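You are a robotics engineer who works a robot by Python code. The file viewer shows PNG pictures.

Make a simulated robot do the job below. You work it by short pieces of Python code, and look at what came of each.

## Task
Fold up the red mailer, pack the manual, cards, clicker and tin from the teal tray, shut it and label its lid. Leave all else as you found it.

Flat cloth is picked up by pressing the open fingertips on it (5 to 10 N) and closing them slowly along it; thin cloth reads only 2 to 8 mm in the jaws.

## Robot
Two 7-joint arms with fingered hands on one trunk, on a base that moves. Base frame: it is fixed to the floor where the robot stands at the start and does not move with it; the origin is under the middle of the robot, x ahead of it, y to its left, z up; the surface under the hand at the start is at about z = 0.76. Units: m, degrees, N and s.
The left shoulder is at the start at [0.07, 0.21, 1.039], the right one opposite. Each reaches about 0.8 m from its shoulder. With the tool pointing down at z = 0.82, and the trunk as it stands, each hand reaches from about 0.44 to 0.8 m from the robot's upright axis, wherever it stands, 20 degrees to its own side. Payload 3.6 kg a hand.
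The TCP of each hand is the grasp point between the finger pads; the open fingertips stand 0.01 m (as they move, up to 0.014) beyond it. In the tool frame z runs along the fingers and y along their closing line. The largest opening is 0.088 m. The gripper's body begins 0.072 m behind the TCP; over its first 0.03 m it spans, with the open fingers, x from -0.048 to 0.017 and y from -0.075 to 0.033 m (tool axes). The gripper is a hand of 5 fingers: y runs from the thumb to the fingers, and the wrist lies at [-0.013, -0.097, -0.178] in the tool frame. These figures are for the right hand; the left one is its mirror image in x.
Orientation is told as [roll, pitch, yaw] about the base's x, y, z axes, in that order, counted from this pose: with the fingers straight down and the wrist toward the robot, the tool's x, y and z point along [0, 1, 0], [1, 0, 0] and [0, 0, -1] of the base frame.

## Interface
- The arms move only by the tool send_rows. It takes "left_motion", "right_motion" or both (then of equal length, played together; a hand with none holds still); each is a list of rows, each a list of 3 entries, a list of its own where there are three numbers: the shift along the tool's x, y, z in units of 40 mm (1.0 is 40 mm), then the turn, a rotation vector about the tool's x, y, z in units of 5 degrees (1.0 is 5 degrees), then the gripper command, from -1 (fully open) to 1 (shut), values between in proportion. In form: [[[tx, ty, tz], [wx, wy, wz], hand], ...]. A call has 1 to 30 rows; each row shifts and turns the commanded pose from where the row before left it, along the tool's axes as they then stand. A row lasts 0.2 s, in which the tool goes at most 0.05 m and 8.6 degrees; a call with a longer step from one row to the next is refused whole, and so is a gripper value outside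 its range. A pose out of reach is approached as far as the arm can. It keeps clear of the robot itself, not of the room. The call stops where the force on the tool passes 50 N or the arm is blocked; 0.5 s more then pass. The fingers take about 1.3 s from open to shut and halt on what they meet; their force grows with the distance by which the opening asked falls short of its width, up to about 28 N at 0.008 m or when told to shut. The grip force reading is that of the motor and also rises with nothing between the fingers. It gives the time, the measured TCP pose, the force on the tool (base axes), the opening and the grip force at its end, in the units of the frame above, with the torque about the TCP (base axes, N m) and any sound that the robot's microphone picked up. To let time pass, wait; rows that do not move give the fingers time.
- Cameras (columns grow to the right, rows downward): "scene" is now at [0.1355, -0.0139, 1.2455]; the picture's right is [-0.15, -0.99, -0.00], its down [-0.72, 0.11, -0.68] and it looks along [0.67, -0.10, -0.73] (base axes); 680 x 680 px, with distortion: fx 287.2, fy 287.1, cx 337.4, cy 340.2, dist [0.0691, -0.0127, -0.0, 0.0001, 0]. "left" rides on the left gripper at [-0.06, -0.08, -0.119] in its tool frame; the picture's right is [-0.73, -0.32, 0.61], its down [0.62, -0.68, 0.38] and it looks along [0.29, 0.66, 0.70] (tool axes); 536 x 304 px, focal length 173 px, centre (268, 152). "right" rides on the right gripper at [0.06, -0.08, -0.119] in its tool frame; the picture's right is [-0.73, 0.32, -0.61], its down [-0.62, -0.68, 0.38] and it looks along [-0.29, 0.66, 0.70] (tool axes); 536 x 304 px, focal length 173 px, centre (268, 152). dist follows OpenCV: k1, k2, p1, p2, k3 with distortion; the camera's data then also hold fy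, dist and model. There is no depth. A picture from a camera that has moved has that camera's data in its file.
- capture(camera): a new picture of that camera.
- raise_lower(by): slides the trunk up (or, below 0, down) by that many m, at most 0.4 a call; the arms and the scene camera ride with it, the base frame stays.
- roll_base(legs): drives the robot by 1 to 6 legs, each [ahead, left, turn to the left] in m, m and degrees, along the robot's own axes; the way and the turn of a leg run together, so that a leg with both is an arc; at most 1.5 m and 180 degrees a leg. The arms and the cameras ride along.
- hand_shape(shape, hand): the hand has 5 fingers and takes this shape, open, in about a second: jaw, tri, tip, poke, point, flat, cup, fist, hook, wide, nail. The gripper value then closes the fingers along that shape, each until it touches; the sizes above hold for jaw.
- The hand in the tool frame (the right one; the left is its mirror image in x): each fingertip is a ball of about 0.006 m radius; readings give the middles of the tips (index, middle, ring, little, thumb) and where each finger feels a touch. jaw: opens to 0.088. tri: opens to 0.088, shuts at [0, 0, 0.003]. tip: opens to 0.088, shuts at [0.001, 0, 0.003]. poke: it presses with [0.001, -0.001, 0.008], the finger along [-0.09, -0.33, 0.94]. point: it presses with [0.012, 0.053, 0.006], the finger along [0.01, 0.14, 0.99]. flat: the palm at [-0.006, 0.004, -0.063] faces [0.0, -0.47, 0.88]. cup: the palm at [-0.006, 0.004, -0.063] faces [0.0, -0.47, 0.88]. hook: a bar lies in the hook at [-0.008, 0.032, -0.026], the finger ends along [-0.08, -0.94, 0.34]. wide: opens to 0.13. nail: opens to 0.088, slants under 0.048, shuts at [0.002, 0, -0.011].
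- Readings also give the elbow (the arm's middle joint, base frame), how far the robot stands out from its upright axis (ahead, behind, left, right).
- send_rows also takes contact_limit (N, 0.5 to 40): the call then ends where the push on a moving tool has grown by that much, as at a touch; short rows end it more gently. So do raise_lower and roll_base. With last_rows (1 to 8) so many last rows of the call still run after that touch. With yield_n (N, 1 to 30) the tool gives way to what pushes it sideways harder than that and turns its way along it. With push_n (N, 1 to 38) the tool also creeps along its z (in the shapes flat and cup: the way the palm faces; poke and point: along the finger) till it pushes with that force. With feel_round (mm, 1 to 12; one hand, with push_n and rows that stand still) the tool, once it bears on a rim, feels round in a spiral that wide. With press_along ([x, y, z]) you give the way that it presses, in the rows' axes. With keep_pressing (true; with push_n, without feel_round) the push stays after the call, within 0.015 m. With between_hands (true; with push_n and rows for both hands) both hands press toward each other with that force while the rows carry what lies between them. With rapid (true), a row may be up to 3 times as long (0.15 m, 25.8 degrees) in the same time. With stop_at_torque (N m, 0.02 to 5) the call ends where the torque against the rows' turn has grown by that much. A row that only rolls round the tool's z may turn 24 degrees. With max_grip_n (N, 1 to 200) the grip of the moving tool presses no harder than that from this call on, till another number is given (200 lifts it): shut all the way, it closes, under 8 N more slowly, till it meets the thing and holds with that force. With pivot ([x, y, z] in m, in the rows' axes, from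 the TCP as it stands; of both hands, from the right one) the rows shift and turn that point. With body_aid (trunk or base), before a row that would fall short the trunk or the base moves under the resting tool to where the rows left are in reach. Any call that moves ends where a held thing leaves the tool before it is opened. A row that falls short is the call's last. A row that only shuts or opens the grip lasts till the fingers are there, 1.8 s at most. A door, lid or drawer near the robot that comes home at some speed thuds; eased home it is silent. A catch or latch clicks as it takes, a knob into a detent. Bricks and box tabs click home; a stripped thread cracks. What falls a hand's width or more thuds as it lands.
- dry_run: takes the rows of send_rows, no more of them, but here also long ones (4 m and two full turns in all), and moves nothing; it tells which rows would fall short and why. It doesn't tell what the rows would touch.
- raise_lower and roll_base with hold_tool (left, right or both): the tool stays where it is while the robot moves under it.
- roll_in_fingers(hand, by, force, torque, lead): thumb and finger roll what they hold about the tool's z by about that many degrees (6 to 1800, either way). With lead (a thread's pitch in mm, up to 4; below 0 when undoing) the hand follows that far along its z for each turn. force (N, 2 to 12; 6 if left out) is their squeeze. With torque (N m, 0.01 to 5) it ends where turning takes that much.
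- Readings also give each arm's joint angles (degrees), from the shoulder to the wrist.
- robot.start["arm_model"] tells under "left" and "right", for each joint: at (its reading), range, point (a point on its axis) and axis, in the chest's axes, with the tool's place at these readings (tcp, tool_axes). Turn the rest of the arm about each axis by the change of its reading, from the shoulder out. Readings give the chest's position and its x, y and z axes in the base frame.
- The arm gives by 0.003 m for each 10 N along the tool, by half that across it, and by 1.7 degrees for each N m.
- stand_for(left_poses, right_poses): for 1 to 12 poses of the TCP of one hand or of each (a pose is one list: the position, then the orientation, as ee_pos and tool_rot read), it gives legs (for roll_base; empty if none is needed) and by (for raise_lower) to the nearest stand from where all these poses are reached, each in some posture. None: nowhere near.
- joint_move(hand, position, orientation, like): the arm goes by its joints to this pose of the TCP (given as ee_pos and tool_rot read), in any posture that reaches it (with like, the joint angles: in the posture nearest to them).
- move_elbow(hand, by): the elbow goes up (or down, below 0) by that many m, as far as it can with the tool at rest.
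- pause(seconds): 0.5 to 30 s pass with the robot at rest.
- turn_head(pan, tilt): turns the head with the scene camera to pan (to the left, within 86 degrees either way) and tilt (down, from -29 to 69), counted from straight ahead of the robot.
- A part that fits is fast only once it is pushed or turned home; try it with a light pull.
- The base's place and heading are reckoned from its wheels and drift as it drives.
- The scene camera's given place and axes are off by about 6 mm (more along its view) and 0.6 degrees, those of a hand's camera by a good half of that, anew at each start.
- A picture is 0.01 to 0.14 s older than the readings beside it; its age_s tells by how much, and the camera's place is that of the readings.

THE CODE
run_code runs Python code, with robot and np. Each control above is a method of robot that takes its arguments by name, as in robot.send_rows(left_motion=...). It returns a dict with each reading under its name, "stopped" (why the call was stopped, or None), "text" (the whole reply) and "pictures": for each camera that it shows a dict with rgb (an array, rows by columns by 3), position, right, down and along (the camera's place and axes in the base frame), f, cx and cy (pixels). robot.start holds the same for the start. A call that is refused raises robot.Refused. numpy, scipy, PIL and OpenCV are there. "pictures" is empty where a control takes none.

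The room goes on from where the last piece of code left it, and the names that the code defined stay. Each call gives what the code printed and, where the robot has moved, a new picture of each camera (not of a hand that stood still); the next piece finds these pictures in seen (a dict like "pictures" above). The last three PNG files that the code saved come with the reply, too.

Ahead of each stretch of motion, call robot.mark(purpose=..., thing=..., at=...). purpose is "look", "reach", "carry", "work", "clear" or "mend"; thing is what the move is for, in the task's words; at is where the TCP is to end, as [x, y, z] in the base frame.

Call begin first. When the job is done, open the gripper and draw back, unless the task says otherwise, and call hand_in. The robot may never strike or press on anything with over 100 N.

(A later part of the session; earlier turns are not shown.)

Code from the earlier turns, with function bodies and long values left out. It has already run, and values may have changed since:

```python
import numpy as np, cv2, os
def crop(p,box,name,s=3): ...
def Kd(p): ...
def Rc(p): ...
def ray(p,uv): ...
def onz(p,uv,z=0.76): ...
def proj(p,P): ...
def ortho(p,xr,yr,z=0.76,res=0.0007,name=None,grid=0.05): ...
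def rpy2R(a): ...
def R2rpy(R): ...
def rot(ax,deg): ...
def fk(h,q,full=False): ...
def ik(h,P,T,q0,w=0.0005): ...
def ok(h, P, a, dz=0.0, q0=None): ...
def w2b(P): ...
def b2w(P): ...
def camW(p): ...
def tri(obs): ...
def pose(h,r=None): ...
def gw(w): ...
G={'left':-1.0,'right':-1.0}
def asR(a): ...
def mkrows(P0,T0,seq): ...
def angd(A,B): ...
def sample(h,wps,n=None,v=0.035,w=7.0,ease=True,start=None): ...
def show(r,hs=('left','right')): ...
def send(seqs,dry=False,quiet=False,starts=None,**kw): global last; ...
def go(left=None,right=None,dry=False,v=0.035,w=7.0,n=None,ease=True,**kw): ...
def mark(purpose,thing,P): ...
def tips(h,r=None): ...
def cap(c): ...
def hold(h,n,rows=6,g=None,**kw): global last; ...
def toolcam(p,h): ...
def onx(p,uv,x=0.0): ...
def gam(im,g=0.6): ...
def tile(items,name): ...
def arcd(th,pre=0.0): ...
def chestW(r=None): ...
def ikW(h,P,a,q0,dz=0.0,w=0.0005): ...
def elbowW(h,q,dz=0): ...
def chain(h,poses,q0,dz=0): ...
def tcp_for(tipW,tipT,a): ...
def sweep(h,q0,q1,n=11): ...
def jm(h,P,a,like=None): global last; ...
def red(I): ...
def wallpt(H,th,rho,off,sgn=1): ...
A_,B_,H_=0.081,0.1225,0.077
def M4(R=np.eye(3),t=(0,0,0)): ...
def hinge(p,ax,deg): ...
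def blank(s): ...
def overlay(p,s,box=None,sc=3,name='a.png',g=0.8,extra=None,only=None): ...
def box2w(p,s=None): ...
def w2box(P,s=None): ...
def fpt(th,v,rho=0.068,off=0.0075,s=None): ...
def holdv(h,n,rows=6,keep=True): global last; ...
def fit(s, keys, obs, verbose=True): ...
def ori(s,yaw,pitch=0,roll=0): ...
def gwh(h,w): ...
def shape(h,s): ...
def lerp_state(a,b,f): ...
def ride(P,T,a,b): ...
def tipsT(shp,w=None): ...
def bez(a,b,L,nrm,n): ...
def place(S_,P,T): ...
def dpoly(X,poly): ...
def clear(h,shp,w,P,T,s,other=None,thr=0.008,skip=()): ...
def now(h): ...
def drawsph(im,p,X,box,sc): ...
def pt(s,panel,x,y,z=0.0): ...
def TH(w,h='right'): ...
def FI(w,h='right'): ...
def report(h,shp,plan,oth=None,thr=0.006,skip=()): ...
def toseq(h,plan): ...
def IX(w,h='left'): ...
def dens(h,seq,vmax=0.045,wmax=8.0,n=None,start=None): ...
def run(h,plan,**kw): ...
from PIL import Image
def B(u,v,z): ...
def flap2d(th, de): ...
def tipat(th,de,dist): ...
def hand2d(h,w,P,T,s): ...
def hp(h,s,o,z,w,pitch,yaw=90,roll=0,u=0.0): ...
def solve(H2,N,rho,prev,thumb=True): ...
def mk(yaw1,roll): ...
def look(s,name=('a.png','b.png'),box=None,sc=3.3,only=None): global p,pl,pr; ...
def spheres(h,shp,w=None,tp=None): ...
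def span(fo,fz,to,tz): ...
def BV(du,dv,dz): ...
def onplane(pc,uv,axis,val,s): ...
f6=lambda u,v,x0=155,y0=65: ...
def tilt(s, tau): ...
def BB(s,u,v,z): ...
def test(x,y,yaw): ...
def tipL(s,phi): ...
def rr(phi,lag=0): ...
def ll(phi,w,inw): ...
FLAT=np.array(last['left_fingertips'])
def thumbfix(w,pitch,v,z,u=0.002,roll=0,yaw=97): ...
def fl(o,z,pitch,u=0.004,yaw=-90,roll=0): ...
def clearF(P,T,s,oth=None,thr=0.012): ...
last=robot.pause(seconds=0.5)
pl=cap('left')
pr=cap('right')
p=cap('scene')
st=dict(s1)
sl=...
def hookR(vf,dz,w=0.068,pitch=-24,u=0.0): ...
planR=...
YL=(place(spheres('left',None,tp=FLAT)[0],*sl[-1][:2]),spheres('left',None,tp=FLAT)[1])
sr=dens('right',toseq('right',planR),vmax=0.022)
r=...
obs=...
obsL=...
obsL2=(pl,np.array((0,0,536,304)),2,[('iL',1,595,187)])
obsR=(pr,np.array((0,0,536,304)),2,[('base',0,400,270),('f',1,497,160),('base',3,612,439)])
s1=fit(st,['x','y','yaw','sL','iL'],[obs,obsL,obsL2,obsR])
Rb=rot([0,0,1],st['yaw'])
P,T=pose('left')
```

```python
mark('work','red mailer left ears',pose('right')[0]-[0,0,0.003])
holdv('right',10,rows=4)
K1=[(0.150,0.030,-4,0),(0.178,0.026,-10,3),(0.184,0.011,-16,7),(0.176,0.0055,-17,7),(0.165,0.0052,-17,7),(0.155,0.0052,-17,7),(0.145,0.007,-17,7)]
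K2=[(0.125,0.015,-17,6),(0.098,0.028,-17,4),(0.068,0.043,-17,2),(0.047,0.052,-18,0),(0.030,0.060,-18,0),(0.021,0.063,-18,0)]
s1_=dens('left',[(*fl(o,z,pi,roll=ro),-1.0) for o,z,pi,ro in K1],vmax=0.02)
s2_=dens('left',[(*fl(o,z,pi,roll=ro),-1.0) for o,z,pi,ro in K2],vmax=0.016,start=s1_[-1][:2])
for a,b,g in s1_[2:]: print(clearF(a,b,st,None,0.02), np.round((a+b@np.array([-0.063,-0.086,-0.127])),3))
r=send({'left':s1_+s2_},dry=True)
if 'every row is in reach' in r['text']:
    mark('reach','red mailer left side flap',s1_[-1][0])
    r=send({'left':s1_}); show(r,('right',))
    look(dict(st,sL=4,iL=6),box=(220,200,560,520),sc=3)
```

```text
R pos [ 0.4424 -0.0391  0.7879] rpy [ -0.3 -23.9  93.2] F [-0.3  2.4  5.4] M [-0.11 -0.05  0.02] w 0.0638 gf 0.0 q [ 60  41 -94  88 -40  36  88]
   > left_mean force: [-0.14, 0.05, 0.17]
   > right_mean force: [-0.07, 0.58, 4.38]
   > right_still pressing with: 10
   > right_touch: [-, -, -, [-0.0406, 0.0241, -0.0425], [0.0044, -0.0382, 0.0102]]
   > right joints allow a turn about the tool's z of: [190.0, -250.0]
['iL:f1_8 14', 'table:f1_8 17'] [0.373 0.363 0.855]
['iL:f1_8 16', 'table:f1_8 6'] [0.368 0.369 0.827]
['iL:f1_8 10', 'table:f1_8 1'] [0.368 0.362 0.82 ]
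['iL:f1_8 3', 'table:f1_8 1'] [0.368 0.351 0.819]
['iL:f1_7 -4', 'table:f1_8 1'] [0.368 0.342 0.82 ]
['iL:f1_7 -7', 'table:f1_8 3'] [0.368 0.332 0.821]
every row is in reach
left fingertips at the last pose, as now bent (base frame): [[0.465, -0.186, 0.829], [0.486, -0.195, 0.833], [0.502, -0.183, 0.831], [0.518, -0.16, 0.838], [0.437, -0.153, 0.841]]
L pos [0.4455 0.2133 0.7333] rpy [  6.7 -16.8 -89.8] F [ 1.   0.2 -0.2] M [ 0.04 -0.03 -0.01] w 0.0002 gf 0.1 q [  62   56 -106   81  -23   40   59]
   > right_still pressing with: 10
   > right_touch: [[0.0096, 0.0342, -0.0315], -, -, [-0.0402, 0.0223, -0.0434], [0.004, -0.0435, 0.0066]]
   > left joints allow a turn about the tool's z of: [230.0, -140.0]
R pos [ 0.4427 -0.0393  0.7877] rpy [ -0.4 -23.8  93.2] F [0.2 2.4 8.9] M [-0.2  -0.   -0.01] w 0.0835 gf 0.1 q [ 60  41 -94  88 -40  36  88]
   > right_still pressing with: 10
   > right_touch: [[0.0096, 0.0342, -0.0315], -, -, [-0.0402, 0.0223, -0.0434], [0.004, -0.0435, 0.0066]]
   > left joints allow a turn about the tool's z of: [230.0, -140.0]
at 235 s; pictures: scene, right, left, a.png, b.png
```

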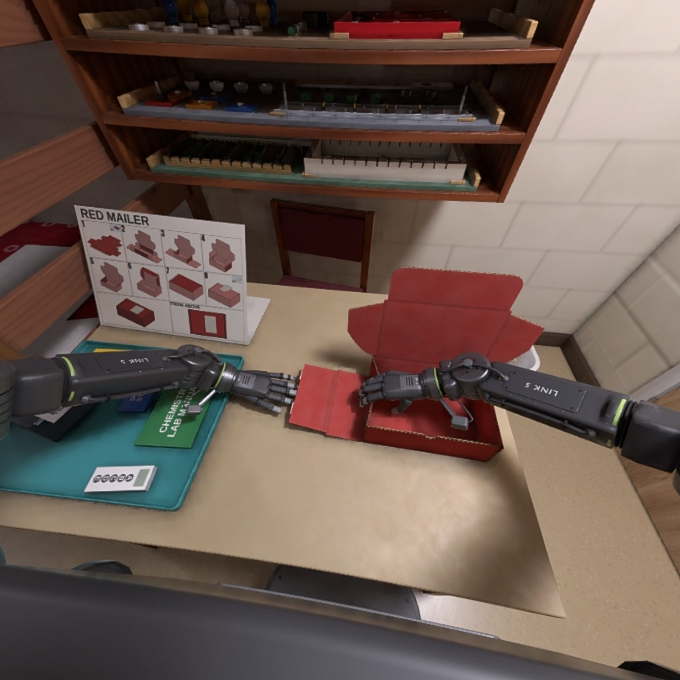

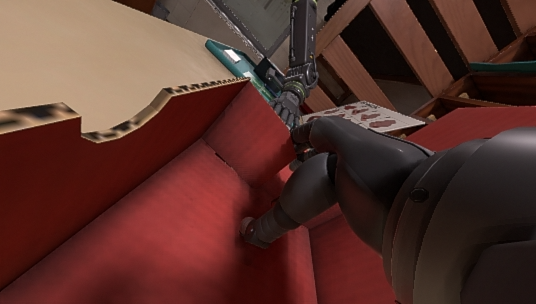

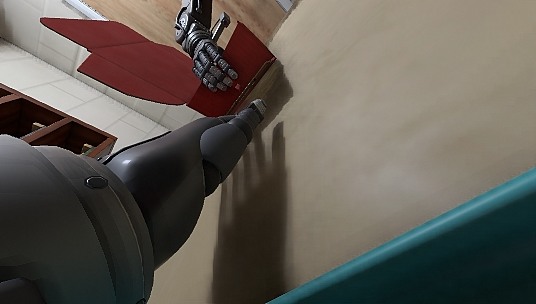

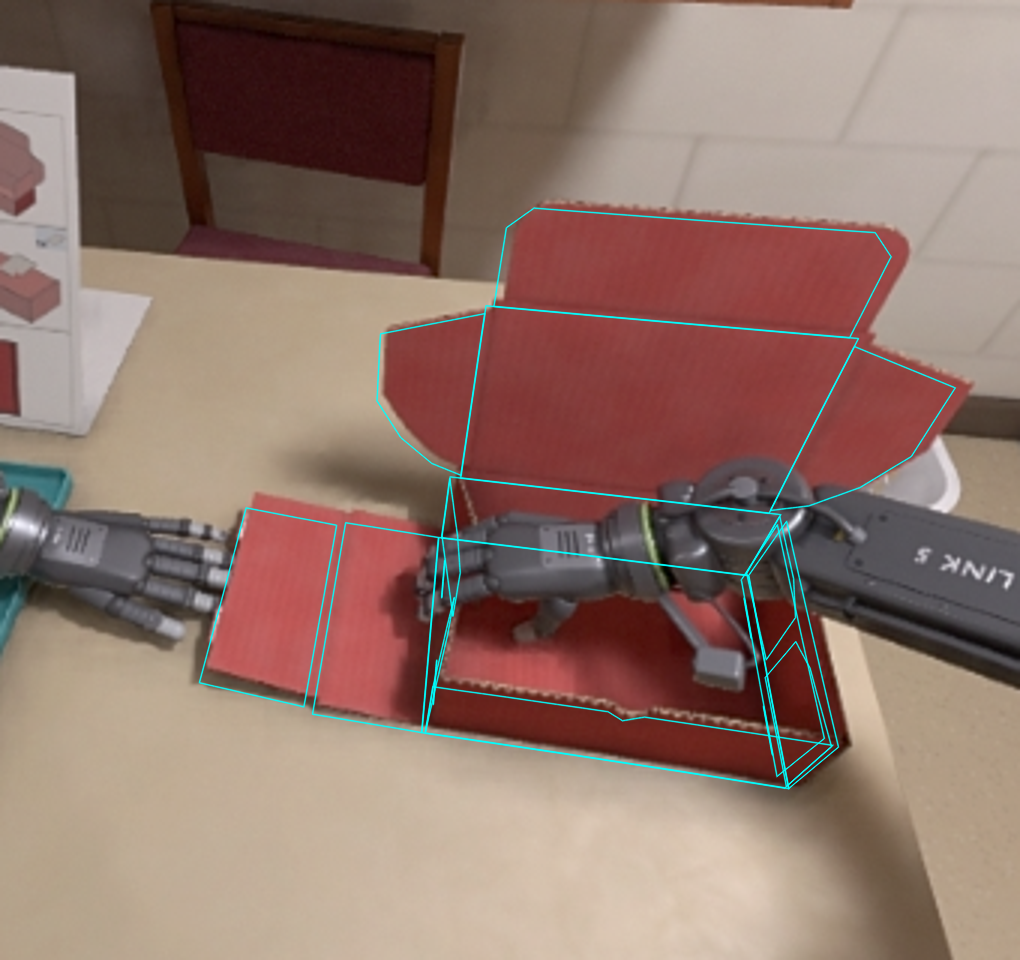

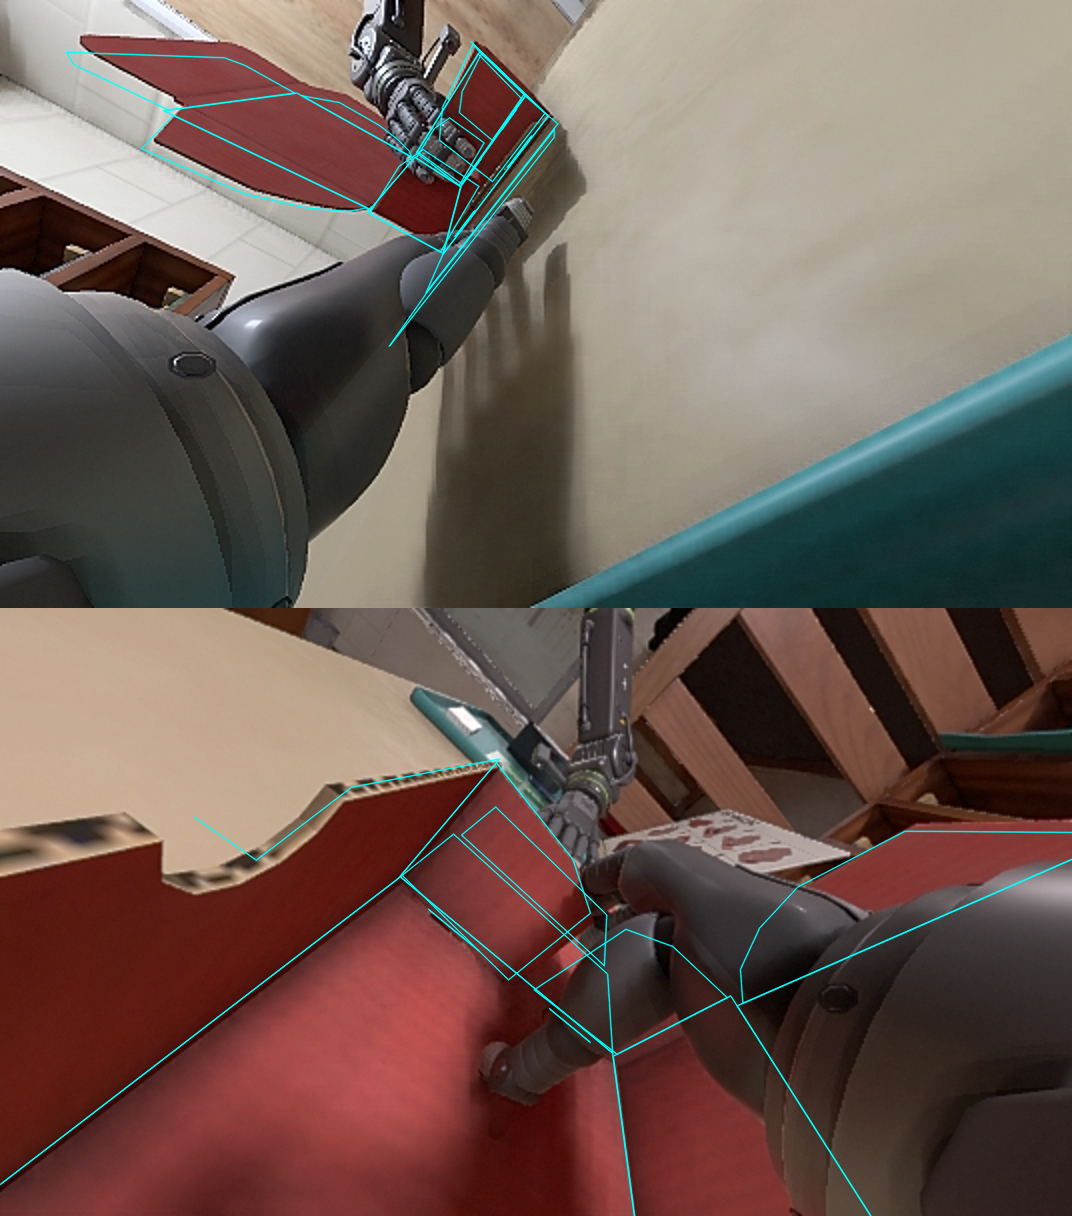

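```python
st.update(y=st['y']-0.003)
P,T=pose('right'); tp=[w2box(P+T@np.array(t),st) for t in last['right_fingertips']]; print(np.round(tp,3))
om=max(t[1] for t in tp[:4])-B_+0.0075; zm=tp[1][2]-0.761; thm=np.degrees(np.arctan2(zm,om)); print('max wall angle',thm)
oe=0.063/np.tan(np.radians(min(thm,88)-6.5)); print(oe)
K2=[(0.125,0.015,-17,6),(0.098,0.028,-17,4),(0.068,0.043,-17,2),(0.047,0.053,-18,0),((0.047+oe)/2,0.059,-18,0),(oe,0.063,-18,0)]
s2_=dens('left',[(*fl(o,z,pi,roll=ro),-1.0) for o,z,pi,ro in K2],vmax=0.016)
mark('work','red mailer left side flap',s2_[-1][0])
r=send({'left':s2_}); show(r,('right',))
look(dict(st,sL=thm,iL=10),box=(220,200,560,520),sc=3)
```

```text
[[-0.016  0.13   0.801]
 [-0.     0.13   0.801]
 [ 0.013  0.129  0.804]
 [ 0.026  0.126  0.816]
 [-0.007  0.056  0.772]]
max wall angle 69.8521790856209
0.031613844909031054
L pos [0.4454 0.1009 0.7883] rpy [  0.4 -18.3 -90. ] F [-0.2  6.9 -1.2] M [-0.14  0.01 -0.01] w 0.0002 gf 0.1 q [  74   47 -113   92  -27   32   80]
   > left_touch: [-, [0.0078, 0.0897, -0.0085], -, -, -]
   > right_still pressing with: 10
   > right_touch: [[0.0009, 0.0424, 0.008], [-0.0131, 0.0397, 0.0097], -, [-0.0405, 0.021, -0.0419], [0.0042, -0.0494, 0.0065]]
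   > left joints allow a turn about the tool's z of: [260.0, -180.0]
R pos [ 0.443  -0.0414  0.7887] rpy [ -0.5 -24.2  93.3] F [ 0.3 -5.3 11.4] M [ 0.18 -0.01  0.  ] w 0.0835 gf 0.1 q [ 60  42 -94  88 -40  36  87]
   > left_touch: [-, [0.0078, 0.0897, -0.0085], -, -, -]
   > right_still pressing with: 10
   > right_touch: [[0.0009, 0.0424, 0.008], [-0.0131, 0.0397, 0.0097], -, [-0.0405, 0.021, -0.0419], [0.0042, -0.0494, 0.0065]]
   > left joints allow a turn about the tool's z of: [260.0, -180.0]
at 239 s; pictures: scene, right, left, a.png, b.png
```

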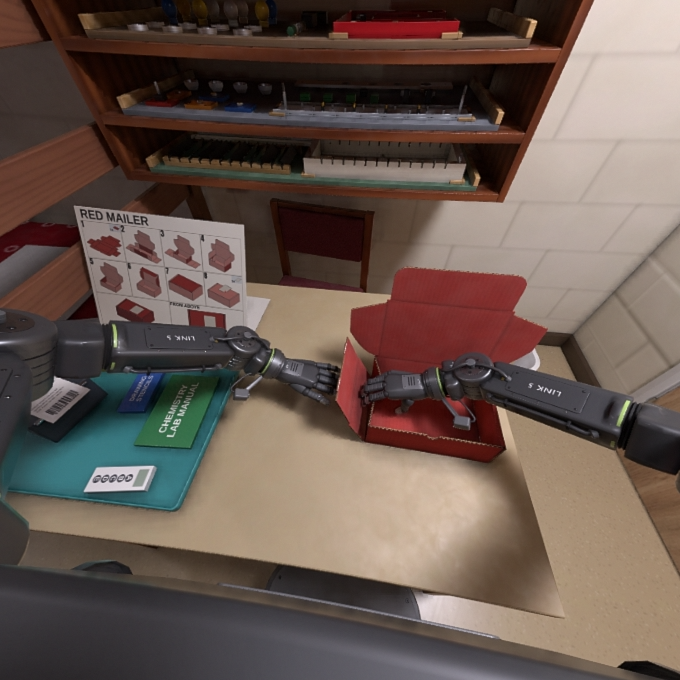

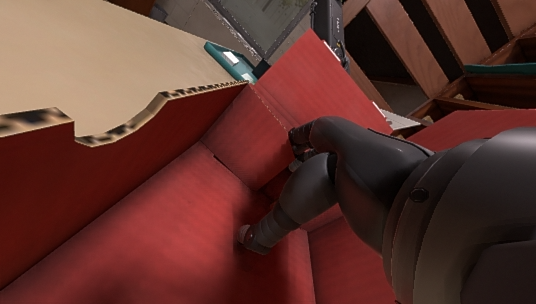

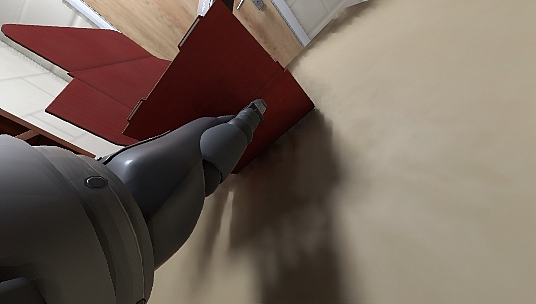

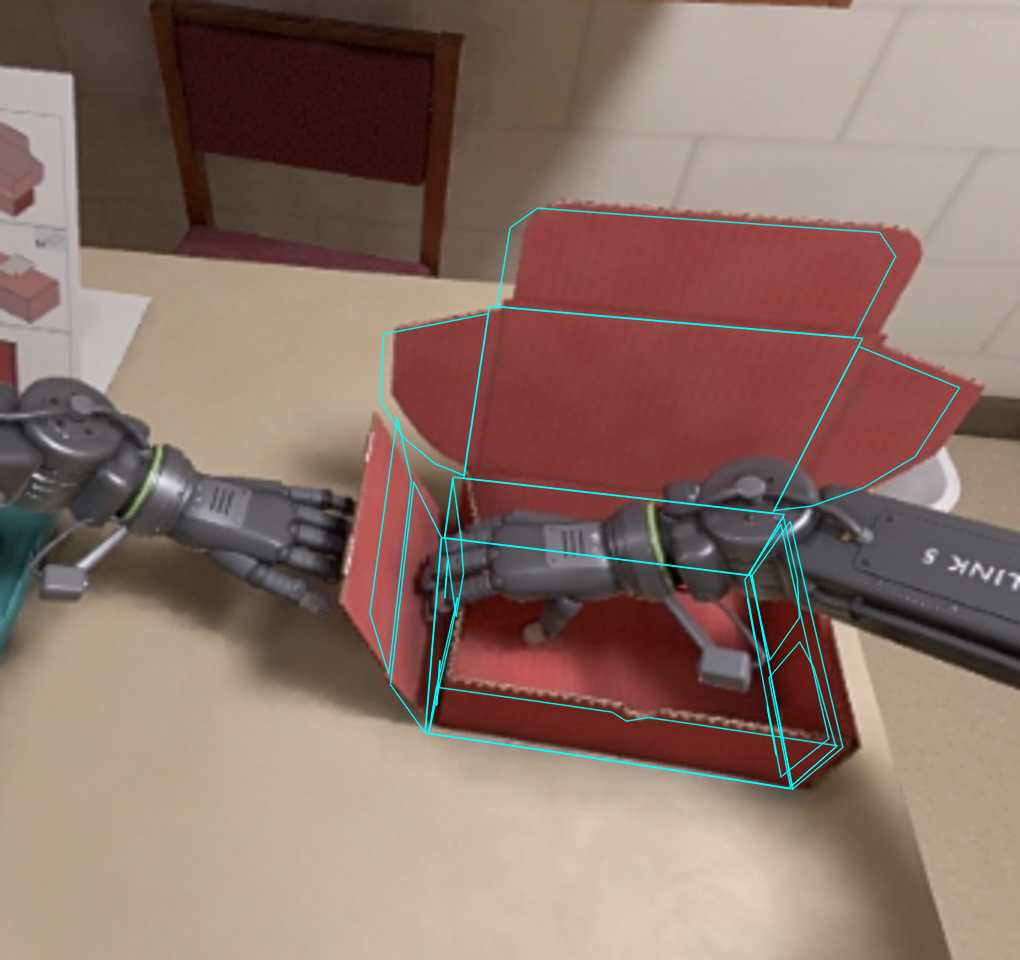

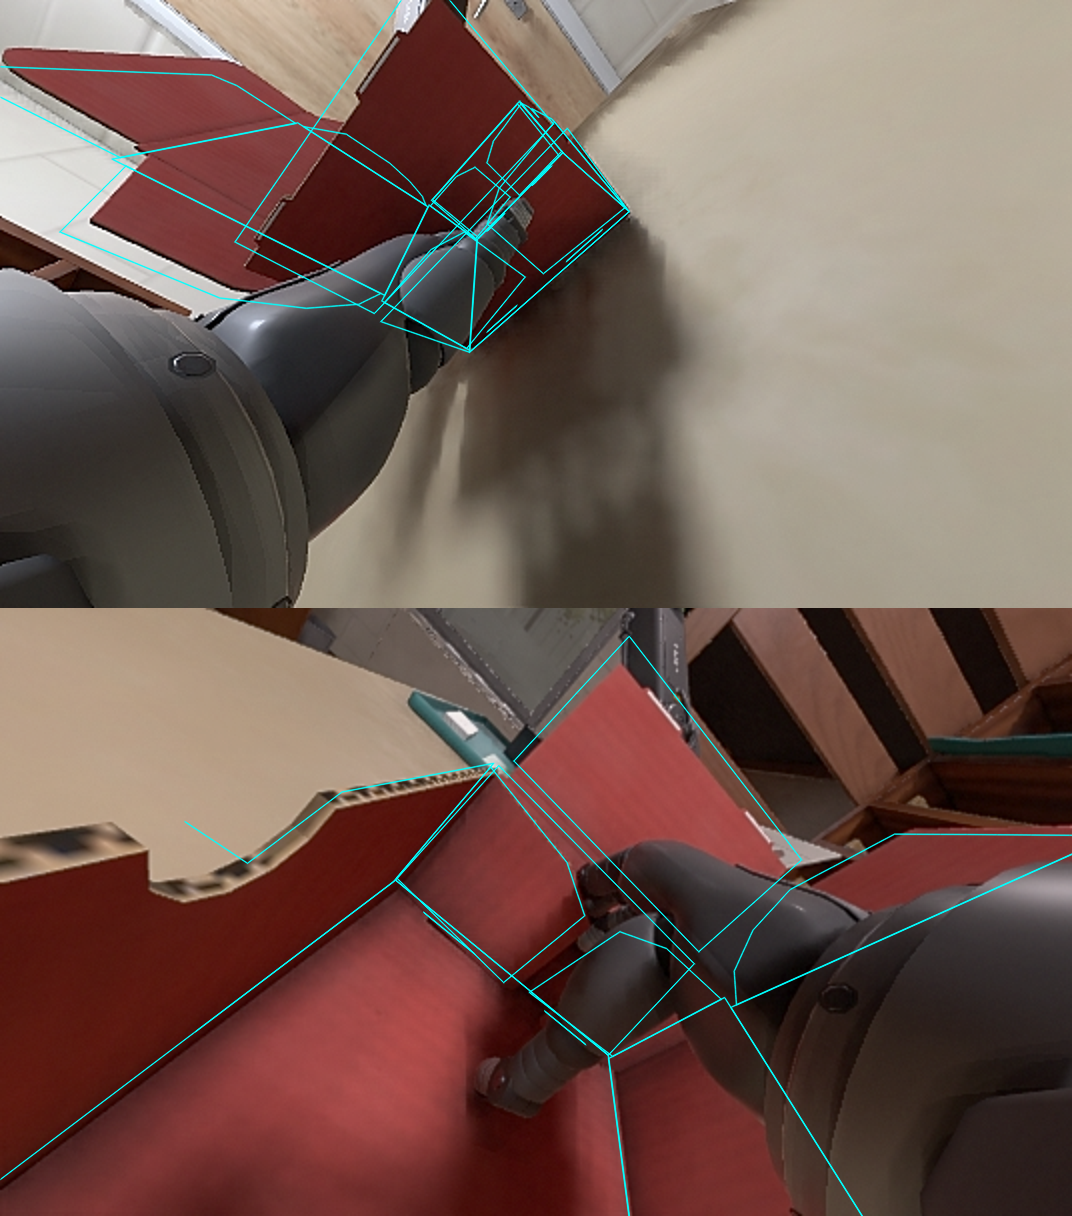

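```python
obs=(p,np.array((220,200,560,520)),3,[('iL',1,340,603),('iL',2,374,412),('base',0,437,728),('f',1,452,678),('b',1,470,470),('base',1,808,786),('sR',1,860,748)])
obsL=(pl,np.array((0,0,536,304)),2,[('base',0,631,216),('iL',2,245,266),('sL',1,568,137)])
obsR=(pr,np.array((0,0,536,304)),2,[('base',0,398,280),('f',1,497,162),('base',3,615,453),('iL',1,621,57)])
s1=fit(dict(st,sL=64,iL=3),['x','y','yaw','sL','iL'],[obs,obsL,obsR]); st.update({k:s1[k] for k in('x','y','yaw','sL','iL')}); Rb=rot([0,0,1],st['yaw']); uax=Rb@np.array([1.,0,0])
PRn,TRn=pose('right'); PLn,TLn=pose('left')
print([np.round(w2box(PRn+TRn@np.array(t),st),3) for t in last['right_fingertips']],np.round(w2box(PLn+TLn@np.array(last['left_fingertips'][1]),st),4))
sr=[];sl=[]
for t in (0.2,0.4,0.6,0.8,1,1,1,1):
    sr.append((PRn+BV(0,-0.004*t,-0.0008*t),rot(uax,4*t)@TRn,gwh('right',0.068-0.028*t)))
for t in (0,0.1,0.25,0.45,0.65,0.85,1,1):
    sl.append((PLn+BV(0,-0.016*t,0.004*t),TLn,-1.0))
print(np.round(R2rpy(sr[-1][1])))
r=send({'right':sr,'left':sl},dry=True)
if 'every row is in reach' in r['text']:
    mark('work','red mailer left side flap',sl[-1][0])
    r=send({'right':sr,'left':sl})
    P,T=pose('right'); print([np.round(w2box(P+T@np.array(t),st),3) for t in last['right_fingertips']])
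    look(dict(st,sL=85,efL=110,ebL=110),box=(220,200,560,520),sc=3)
```

```text
{'x': 0.4528, 'y': -0.1389, 'yaw': -0.6651, 'b': 85.3205, 'f': 90.7221, 'efR': 90, 'ebR': 90, 'ebL': 100, 'efL': 98, 'lid': -4, 'sR': 90, 'iR': 180, 'sL': 61.6734, 'iL': 10.5614} res [ 2.3  2.2  2.   1.8 -0.7  0.5 -1.5  1.8 -1.8  1.5 -1.6  1.3 -1.7  0.2
 -4.7 -2.3 -6.6  0.2  0.2  2.  -2.   0.4 -0.7 -0.3 -1.1  4.2 -1.4 -0.8]
[array([-0.018,  0.133,  0.8  ]), array([-0.005,  0.134,  0.802]), array([0.01 , 0.135, 0.805]), array([0.021, 0.126, 0.811]), array([-0.008,  0.056,  0.771])] [-0.0009  0.1648  0.8252]
[ -1. -28.  93.]
every row is in reach
left fingertips at the last pose, as now bent (base frame): [[0.466, -0.192, 0.834], [0.486, -0.199, 0.833], [0.503, -0.189, 0.835], [0.519, -0.166, 0.843], [0.438, -0.159, 0.845]]
right fingertips at the last pose, as now bent (base frame): [[0.47, -0.215, 0.799], [0.483, -0.212, 0.8], [0.497, -0.21, 0.804], [0.511, -0.214, 0.814], [0.489, -0.29, 0.764]]
R pos [ 0.4435 -0.0492  0.7909] rpy [ -0.7 -28.6  93.1] F [ -0.2 -15.6  14.7] M [ 0.04 -0.06  0.07] w 0.0835 gf 0.1 q [ 55  43 -89  86 -36  40  81]
L pos [0.4459 0.0845 0.7921] rpy [  0.4 -18.4 -90. ] F [-0.7 12.3 -4. ] M [-0.22 -0.04 -0.01] w 0.0002 gf 0.1 q [  75   46 -113   92  -28   30   82]
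   > left_touch: [-, [0.0068, 0.0944, -0.0166], -, -, -]
   > right_touch: [[0.0011, 0.042, 0.0089], [-0.0122, 0.0437, 0.0058], -, [-0.0406, 0.0268, -0.035], [0.0028, -0.0452, 0.0075]]
   > left joints allow a turn about the tool's z of: [260.0, -180.0]
   > right joints allow a turn about the tool's z of: [190.0, -250.0]
[array([-0.017,  0.125,  0.806]), array([-0.004,  0.126,  0.806]), array([0.01 , 0.126, 0.81 ]), array([0.024, 0.123, 0.821]), array([-0.007,  0.052,  0.771])]
at 241 s; pictures: scene, right, left, a.png, b.png
```

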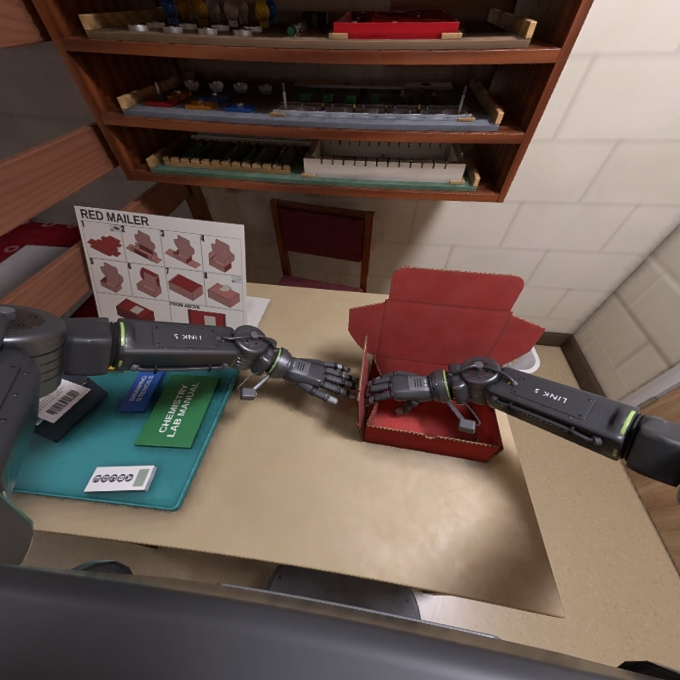

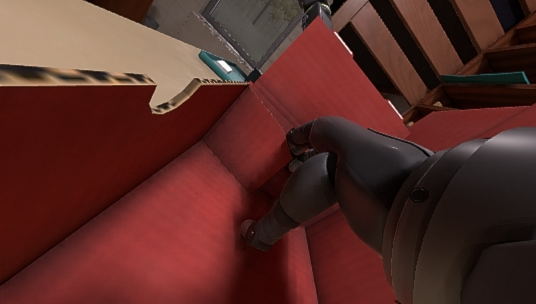

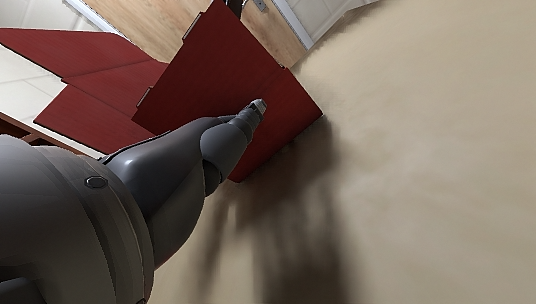

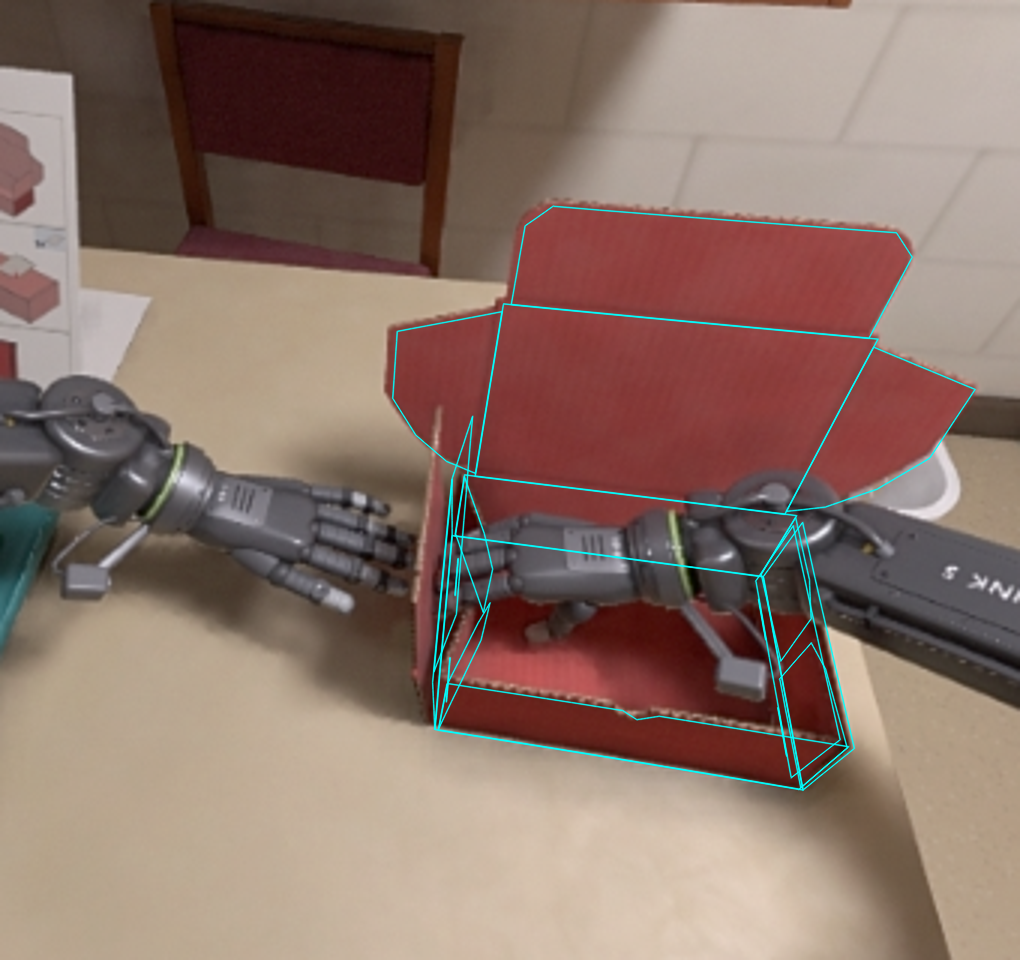

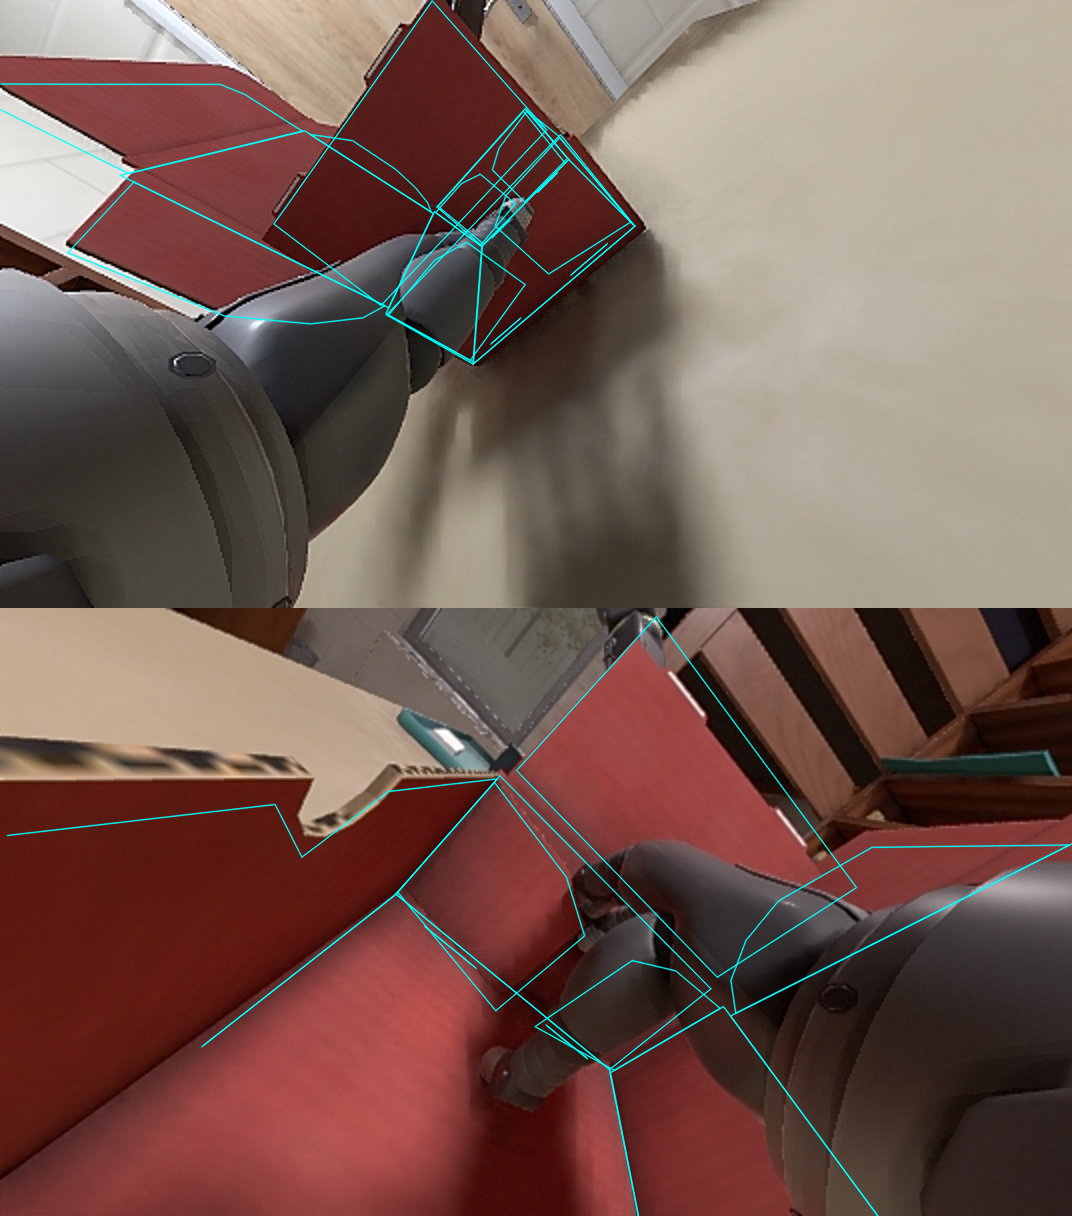

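```python
obs=(p,np.array((220,200,560,520)),3,[('iL',1,415,595),('iL',2,440,408),('base',0,428,725),('f',1,440,678),('base',1,797,785),('sR',1,848,745)])
obsL=(pl,np.array((0,0,536,304)),2,[('base',0,646,229),('iL',2,264,237),('sL',1,574,134),('base',3,477,366)])
obsR=(pr,np.array((0,0,536,304)),2,[('base',0,405,280),('f',1,500,170),('base',3,610,462),('iL',1,644,28)])
s1=fit(dict(st,sL=78,iL=6),['x','y','yaw','sL','iL'],[obs,obsL,obsR]); st.update({k:s1[k] for k in('x','y','yaw','sL','iL')}); Rb=rot([0,0,1],st['yaw']); uax=Rb@np.array([1.,0,0])
PLn,TLn=pose('left')
print(clear('left','jaw',0.088,PLn,TLn,dict(st,sL=60),None,0.015))
P,T=pose('right')
planR=[(P+BV(0,0.001,0.012),T,0.075,dict(st,sL=62)),(P+BV(0,0.0,0.046),ori(st,94,-26,0),0.07,dict(st,sL=62,efL=86,ebL=86)),(B(-0.005,0.045,0.848),ori(st,92,-17,0),0.045,dict(st,sL=58,efL=86,ebL=86)),
       (B(-0.008,0.0,0.825),ori(st,90,-9,-2),0.02,dict(st,sL=58,efL=86,ebL=86)),(B(-0.008,-0.024,0.795),ori(st,88,-5,-3),0.004,dict(st,sL=58,efL=86,ebL=86)),(B(-0.008,-0.027,0.776),ori(st,88,-4,-3),0.0,dict(st,sL=58,efL=86,ebL=86))]
report('right','wide',planR,None,thr=0.015)
sr=dens('right',toseq('right',planR),vmax=0.035)
r=send({'right':sr},dry=True)
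```

```text
{'x': 0.4519, 'y': -0.1344, 'yaw': -1.0786, 'b': 85.3205, 'f': 90.7221, 'efR': 90, 'ebR': 90, 'ebL': 100, 'efL': 98, 'lid': -4, 'sR': 90, 'iR': 180, 'sL': 77.9304, 'iL': 14.1959} res [ 2.1  4.9  1.5  1.9 -0.3  1.  -0.4  1.3 -0.7  2.  -0.9  1.5 -4.5 -0.3
 -3.3 -0.3 -3.9  2.9 -2.3  0.4 -2.7  1.3 -0.7  0.  -1.  -3.  -1.6  1.1]
['sL:f0_6 5', 'iL:f2_4 -0', 'table:th_10 11']
[-0.01   0.086  0.803] [ -1. -29.  93.] 0.075 ['base:th_10 12', 'efL:f0_7 5', 'ebL:f3_8 3']
[-0.01   0.085  0.837] [ -0. -26.  93.] 0.07 []
[-0.005  0.045  0.848] [  0. -17.  91.] 0.045 []
[-0.008  0.     0.825] [-2. -9. 89.] 0.02 []
[-0.008 -0.024  0.795] [-3. -5. 87.] 0.004 []
[-0.008 -0.027  0.776] [-3. -4. 87.] 0.0 ['base:th_10 4', 'table:th_10 8']
every row is in reach
right fingertips at the last pose, as now bent (base frame): [[0.488, -0.322, 0.769], [0.502, -0.322, 0.769], [0.516, -0.319, 0.774], [0.528, -0.317, 0.787], [0.501, -0.402, 0.768]]
at 241 s; pictures: scene
```

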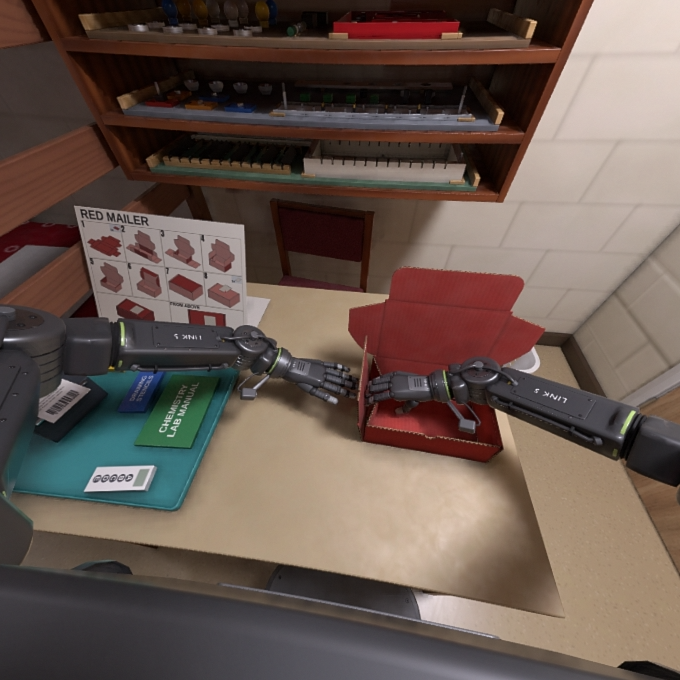

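```python
mark('work','red mailer left side flap',PLn)
shape('left','jaw'); G['left']=-1.0
P,T=pose('right')
planR[0]=(P+BV(0,0.0,0.010),T,0.095,st); planR[1]=(P+BV(0,0.0,0.047),ori(st,94,-26,0),0.092,st); planR[2]=(*planR[2][:2],0.06,st)
G['right']=gwh('right',0.095)
sr=dens('right',toseq('right',planR),vmax=0.035); sr+=[sr[-1]]
mark('reach','red mailer floor',sr[-1][0])
r=send({'right':sr})
if not r['stopped']:
    holdv('right',14,rows=4)
look(dict(st,sL=58,efL=86,ebL=84),box=(220,200,560,520),sc=3)
```

```text
left jaw [[-0.0051, 0.0495, 0.0014], [0.0077, 0.0741, -0.0071], [0.0234, 0.0541, -0.0001], [0.0367, 0.0481, -0.0176], [-0.0096, -0.0434, 0.0035]] 0.0819 None
R pos [ 0.444  -0.1613  0.7747] rpy [-2.9 -3.4 86.7] F [-1.8 -0.4 19.2] M [-0.83  0.12 -0.09] w 0.049 gf 0.2 q [  75   53 -112   98  -61   30  110]
   > left_touch: [-, [0.0087, 0.0594, -0.0361], -, -, -]
   > right_touch: [-, -, -, -, [0.003, -0.0445, 0.0091]]
   > right joints allow a turn about the tool's z of: [20.0, -260.0]
R pos [ 0.4436 -0.1605  0.7715] rpy [-2.7 -4.1 86.8] F [-1.3 -2.1  6.2] M [-0.11 -0.01 -0.03] w 0.006 gf 0.1 q [  74   53 -111   97  -60   30  108]
   > left_mean force: [-0.37, 0.46, -0.35]
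   > left_touch: [-, [0.0083, 0.0611, -0.0375], -, -, -]
   > right_mean force: [-0.55, -2.17, 13.45]
   > right_still pressing with: 14
   > right joints allow a turn about the tool's z of: [10.0, -260.0]
at 247 s; pictures: scene, right, left, a.png, b.png
```

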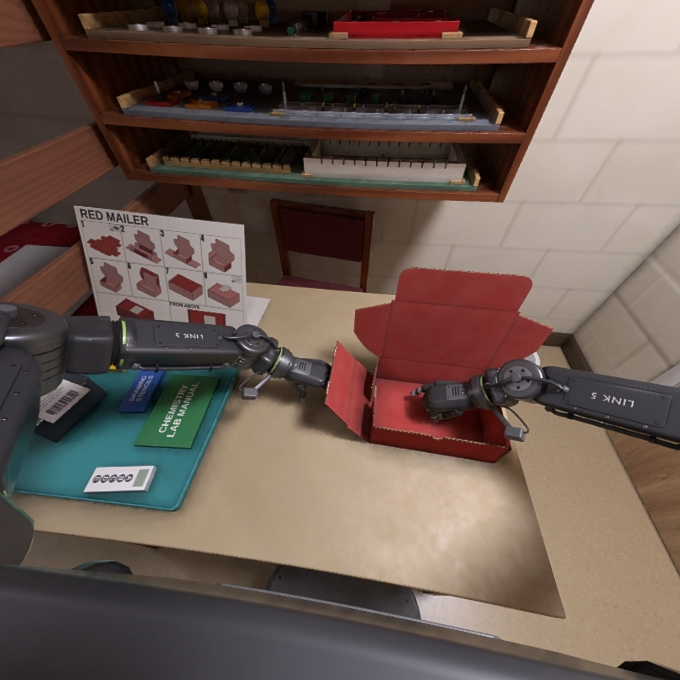

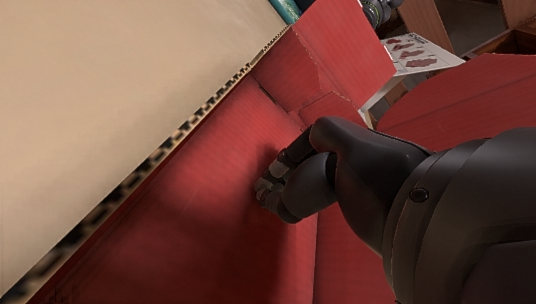

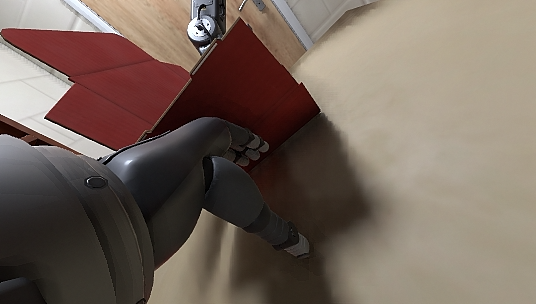

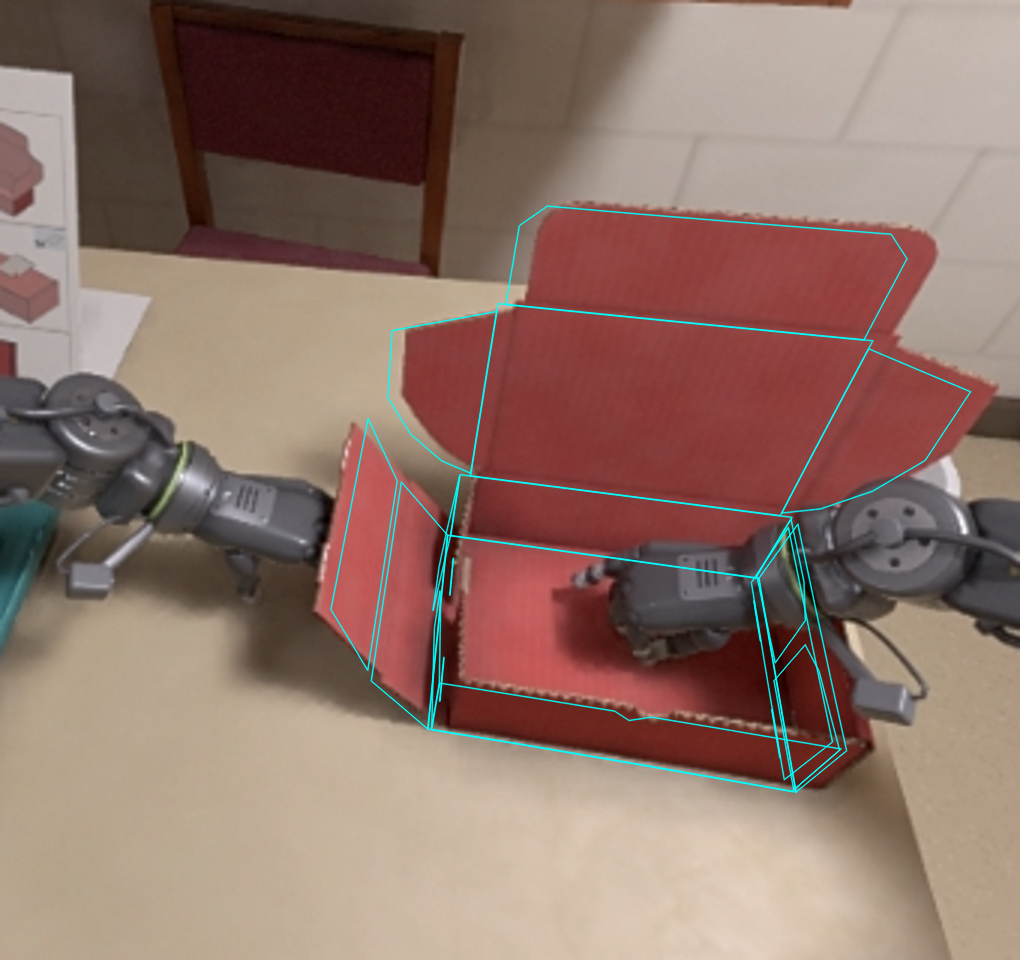

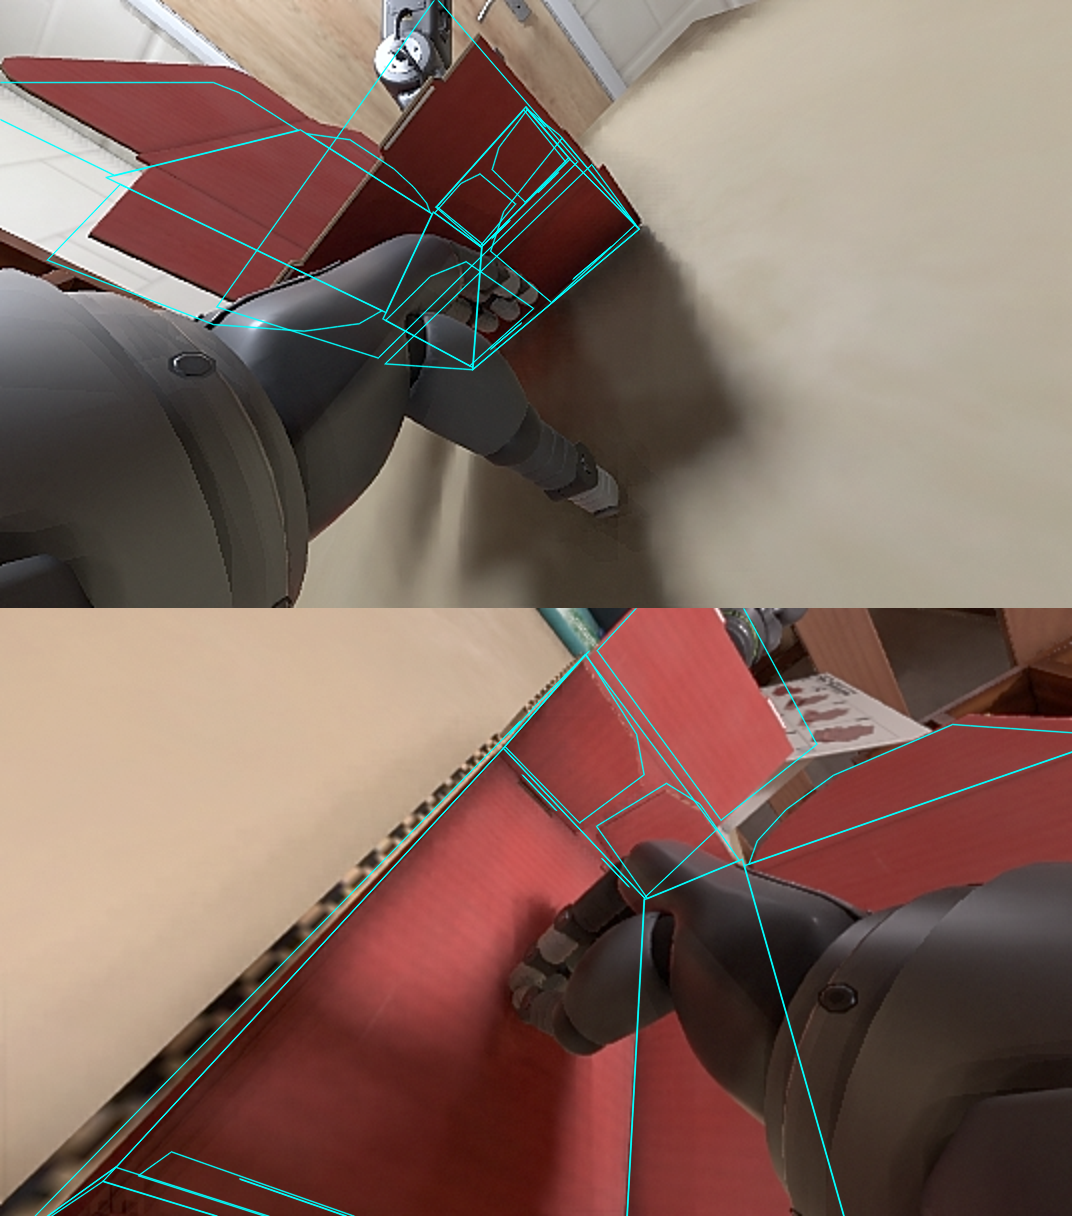

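```python
obs=(p,np.array((220,200,560,520)),3,[('iL',1,315,610),('iL',2,355,423),('base',0,448,728),('f',1,461,680),('b',1,476,472),('base',1,822,787),('sR',1,873,748)])
obsL=(pl,np.array((0,0,536,304)),2,[('base',0,641,221),('iL',1,482,35),('sL',1,606,166)])
obsR=(pr,np.array((0,0,536,304)),2,[('base',0,503,142),('f',1,583,52),('iL',2,793,144)])
s1=fit(dict(st,sL=48,iL=6),['x','y','yaw','sL','iL'],[obs,obsL,obsR]); st.update({k:s1[k] for k in('x','y','yaw','sL','iL')},efL=89,ebL=88); Rb=rot([0,0,1],st['yaw']); uax=Rb@np.array([1.,0,0])
P,T=pose('right'); print([np.round(w2box(P+T@np.array(t),st),3) for t in last['right_fingertips']])
P,T=pose('left'); print([np.round(w2box(P+T@np.array(t),st),3) for t in last['left_fingertips']], np.round(w2box(P+T@np.array(last['left_touch'][1]),st),4))
print(flap2d(st['sL'],st['iL']))
plan=[]
for (o,z,w,pi),th,de in [((0.052,0.052,0.078,-24),52,5),((0.030,0.060,0.072,-29),70,5),((0.0085,0.064,0.07,-32),89,5)]:
    P,T=hp('left',st,o,z,w,pi,yaw=90,roll=2,u=-0.002); plan.append((P,T,w,dict(st,sL=th,iL=de)))
report('left','jaw',plan,now('right'),thr=0.012)
```

```text
{'x': 0.4532, 'y': -0.1479, 'yaw': -0.1832, 'b': 85.3205, 'f': 90.7221, 'efR': 90, 'ebR': 90, 'ebL': 100, 'efL': 98, 'lid': -4, 'sR': 90, 'iR': 180, 'sL': 48.2555, 'iL': 12.804} res [-0.6  3.5 -1.9  2.6  0.1  1.5  0.4  2.2 -0.2  1.5 -1.2  1.1 -0.5  0.3
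 -4.8 -0.1 -3.6 -1.1 -2.4  3.6 -3.8  2.5  0.4 -2.7 -2.5 -1.1]
[array([-0.014, -0.019,  0.772]), array([-0.001, -0.019,  0.772]), array([ 0.014, -0.012,  0.773]), array([0.028, 0.033, 0.794]), array([-0.009, -0.024,  0.771])]
[array([-0.012,  0.183,  0.808]), array([0.002, 0.182, 0.807]), array([0.016, 0.182, 0.811]), array([0.028, 0.19 , 0.824]), array([-0.007,  0.277,  0.778])] [0.001  0.1838 0.8492]
(array([0.05193318, 0.05819746]), array([0.05598242, 0.06390742]), array([0.48390109, 0.8751227 ]), array([ 0.8751227 , -0.48390109]))
[-0.011  0.216  0.796] [  2. -24. -90.] 0.078 ['sL:f0_7 -2', 'iL:f3_3 -8', 'table:th_10 11']
[-0.011  0.19   0.802] [  2. -29. -90.] 0.072 ['sL:f0_7 -1', 'iL:f2_4 -7']
[-0.011  0.167  0.805] [  2. -32. -90.] 0.07 ['efL:f0_8 3', 'ebL:f2_8 3', 'sL:f0_8 0', 'iL:f0_6 3']
at 247 s; pictures: none, as the robot has not moved
```

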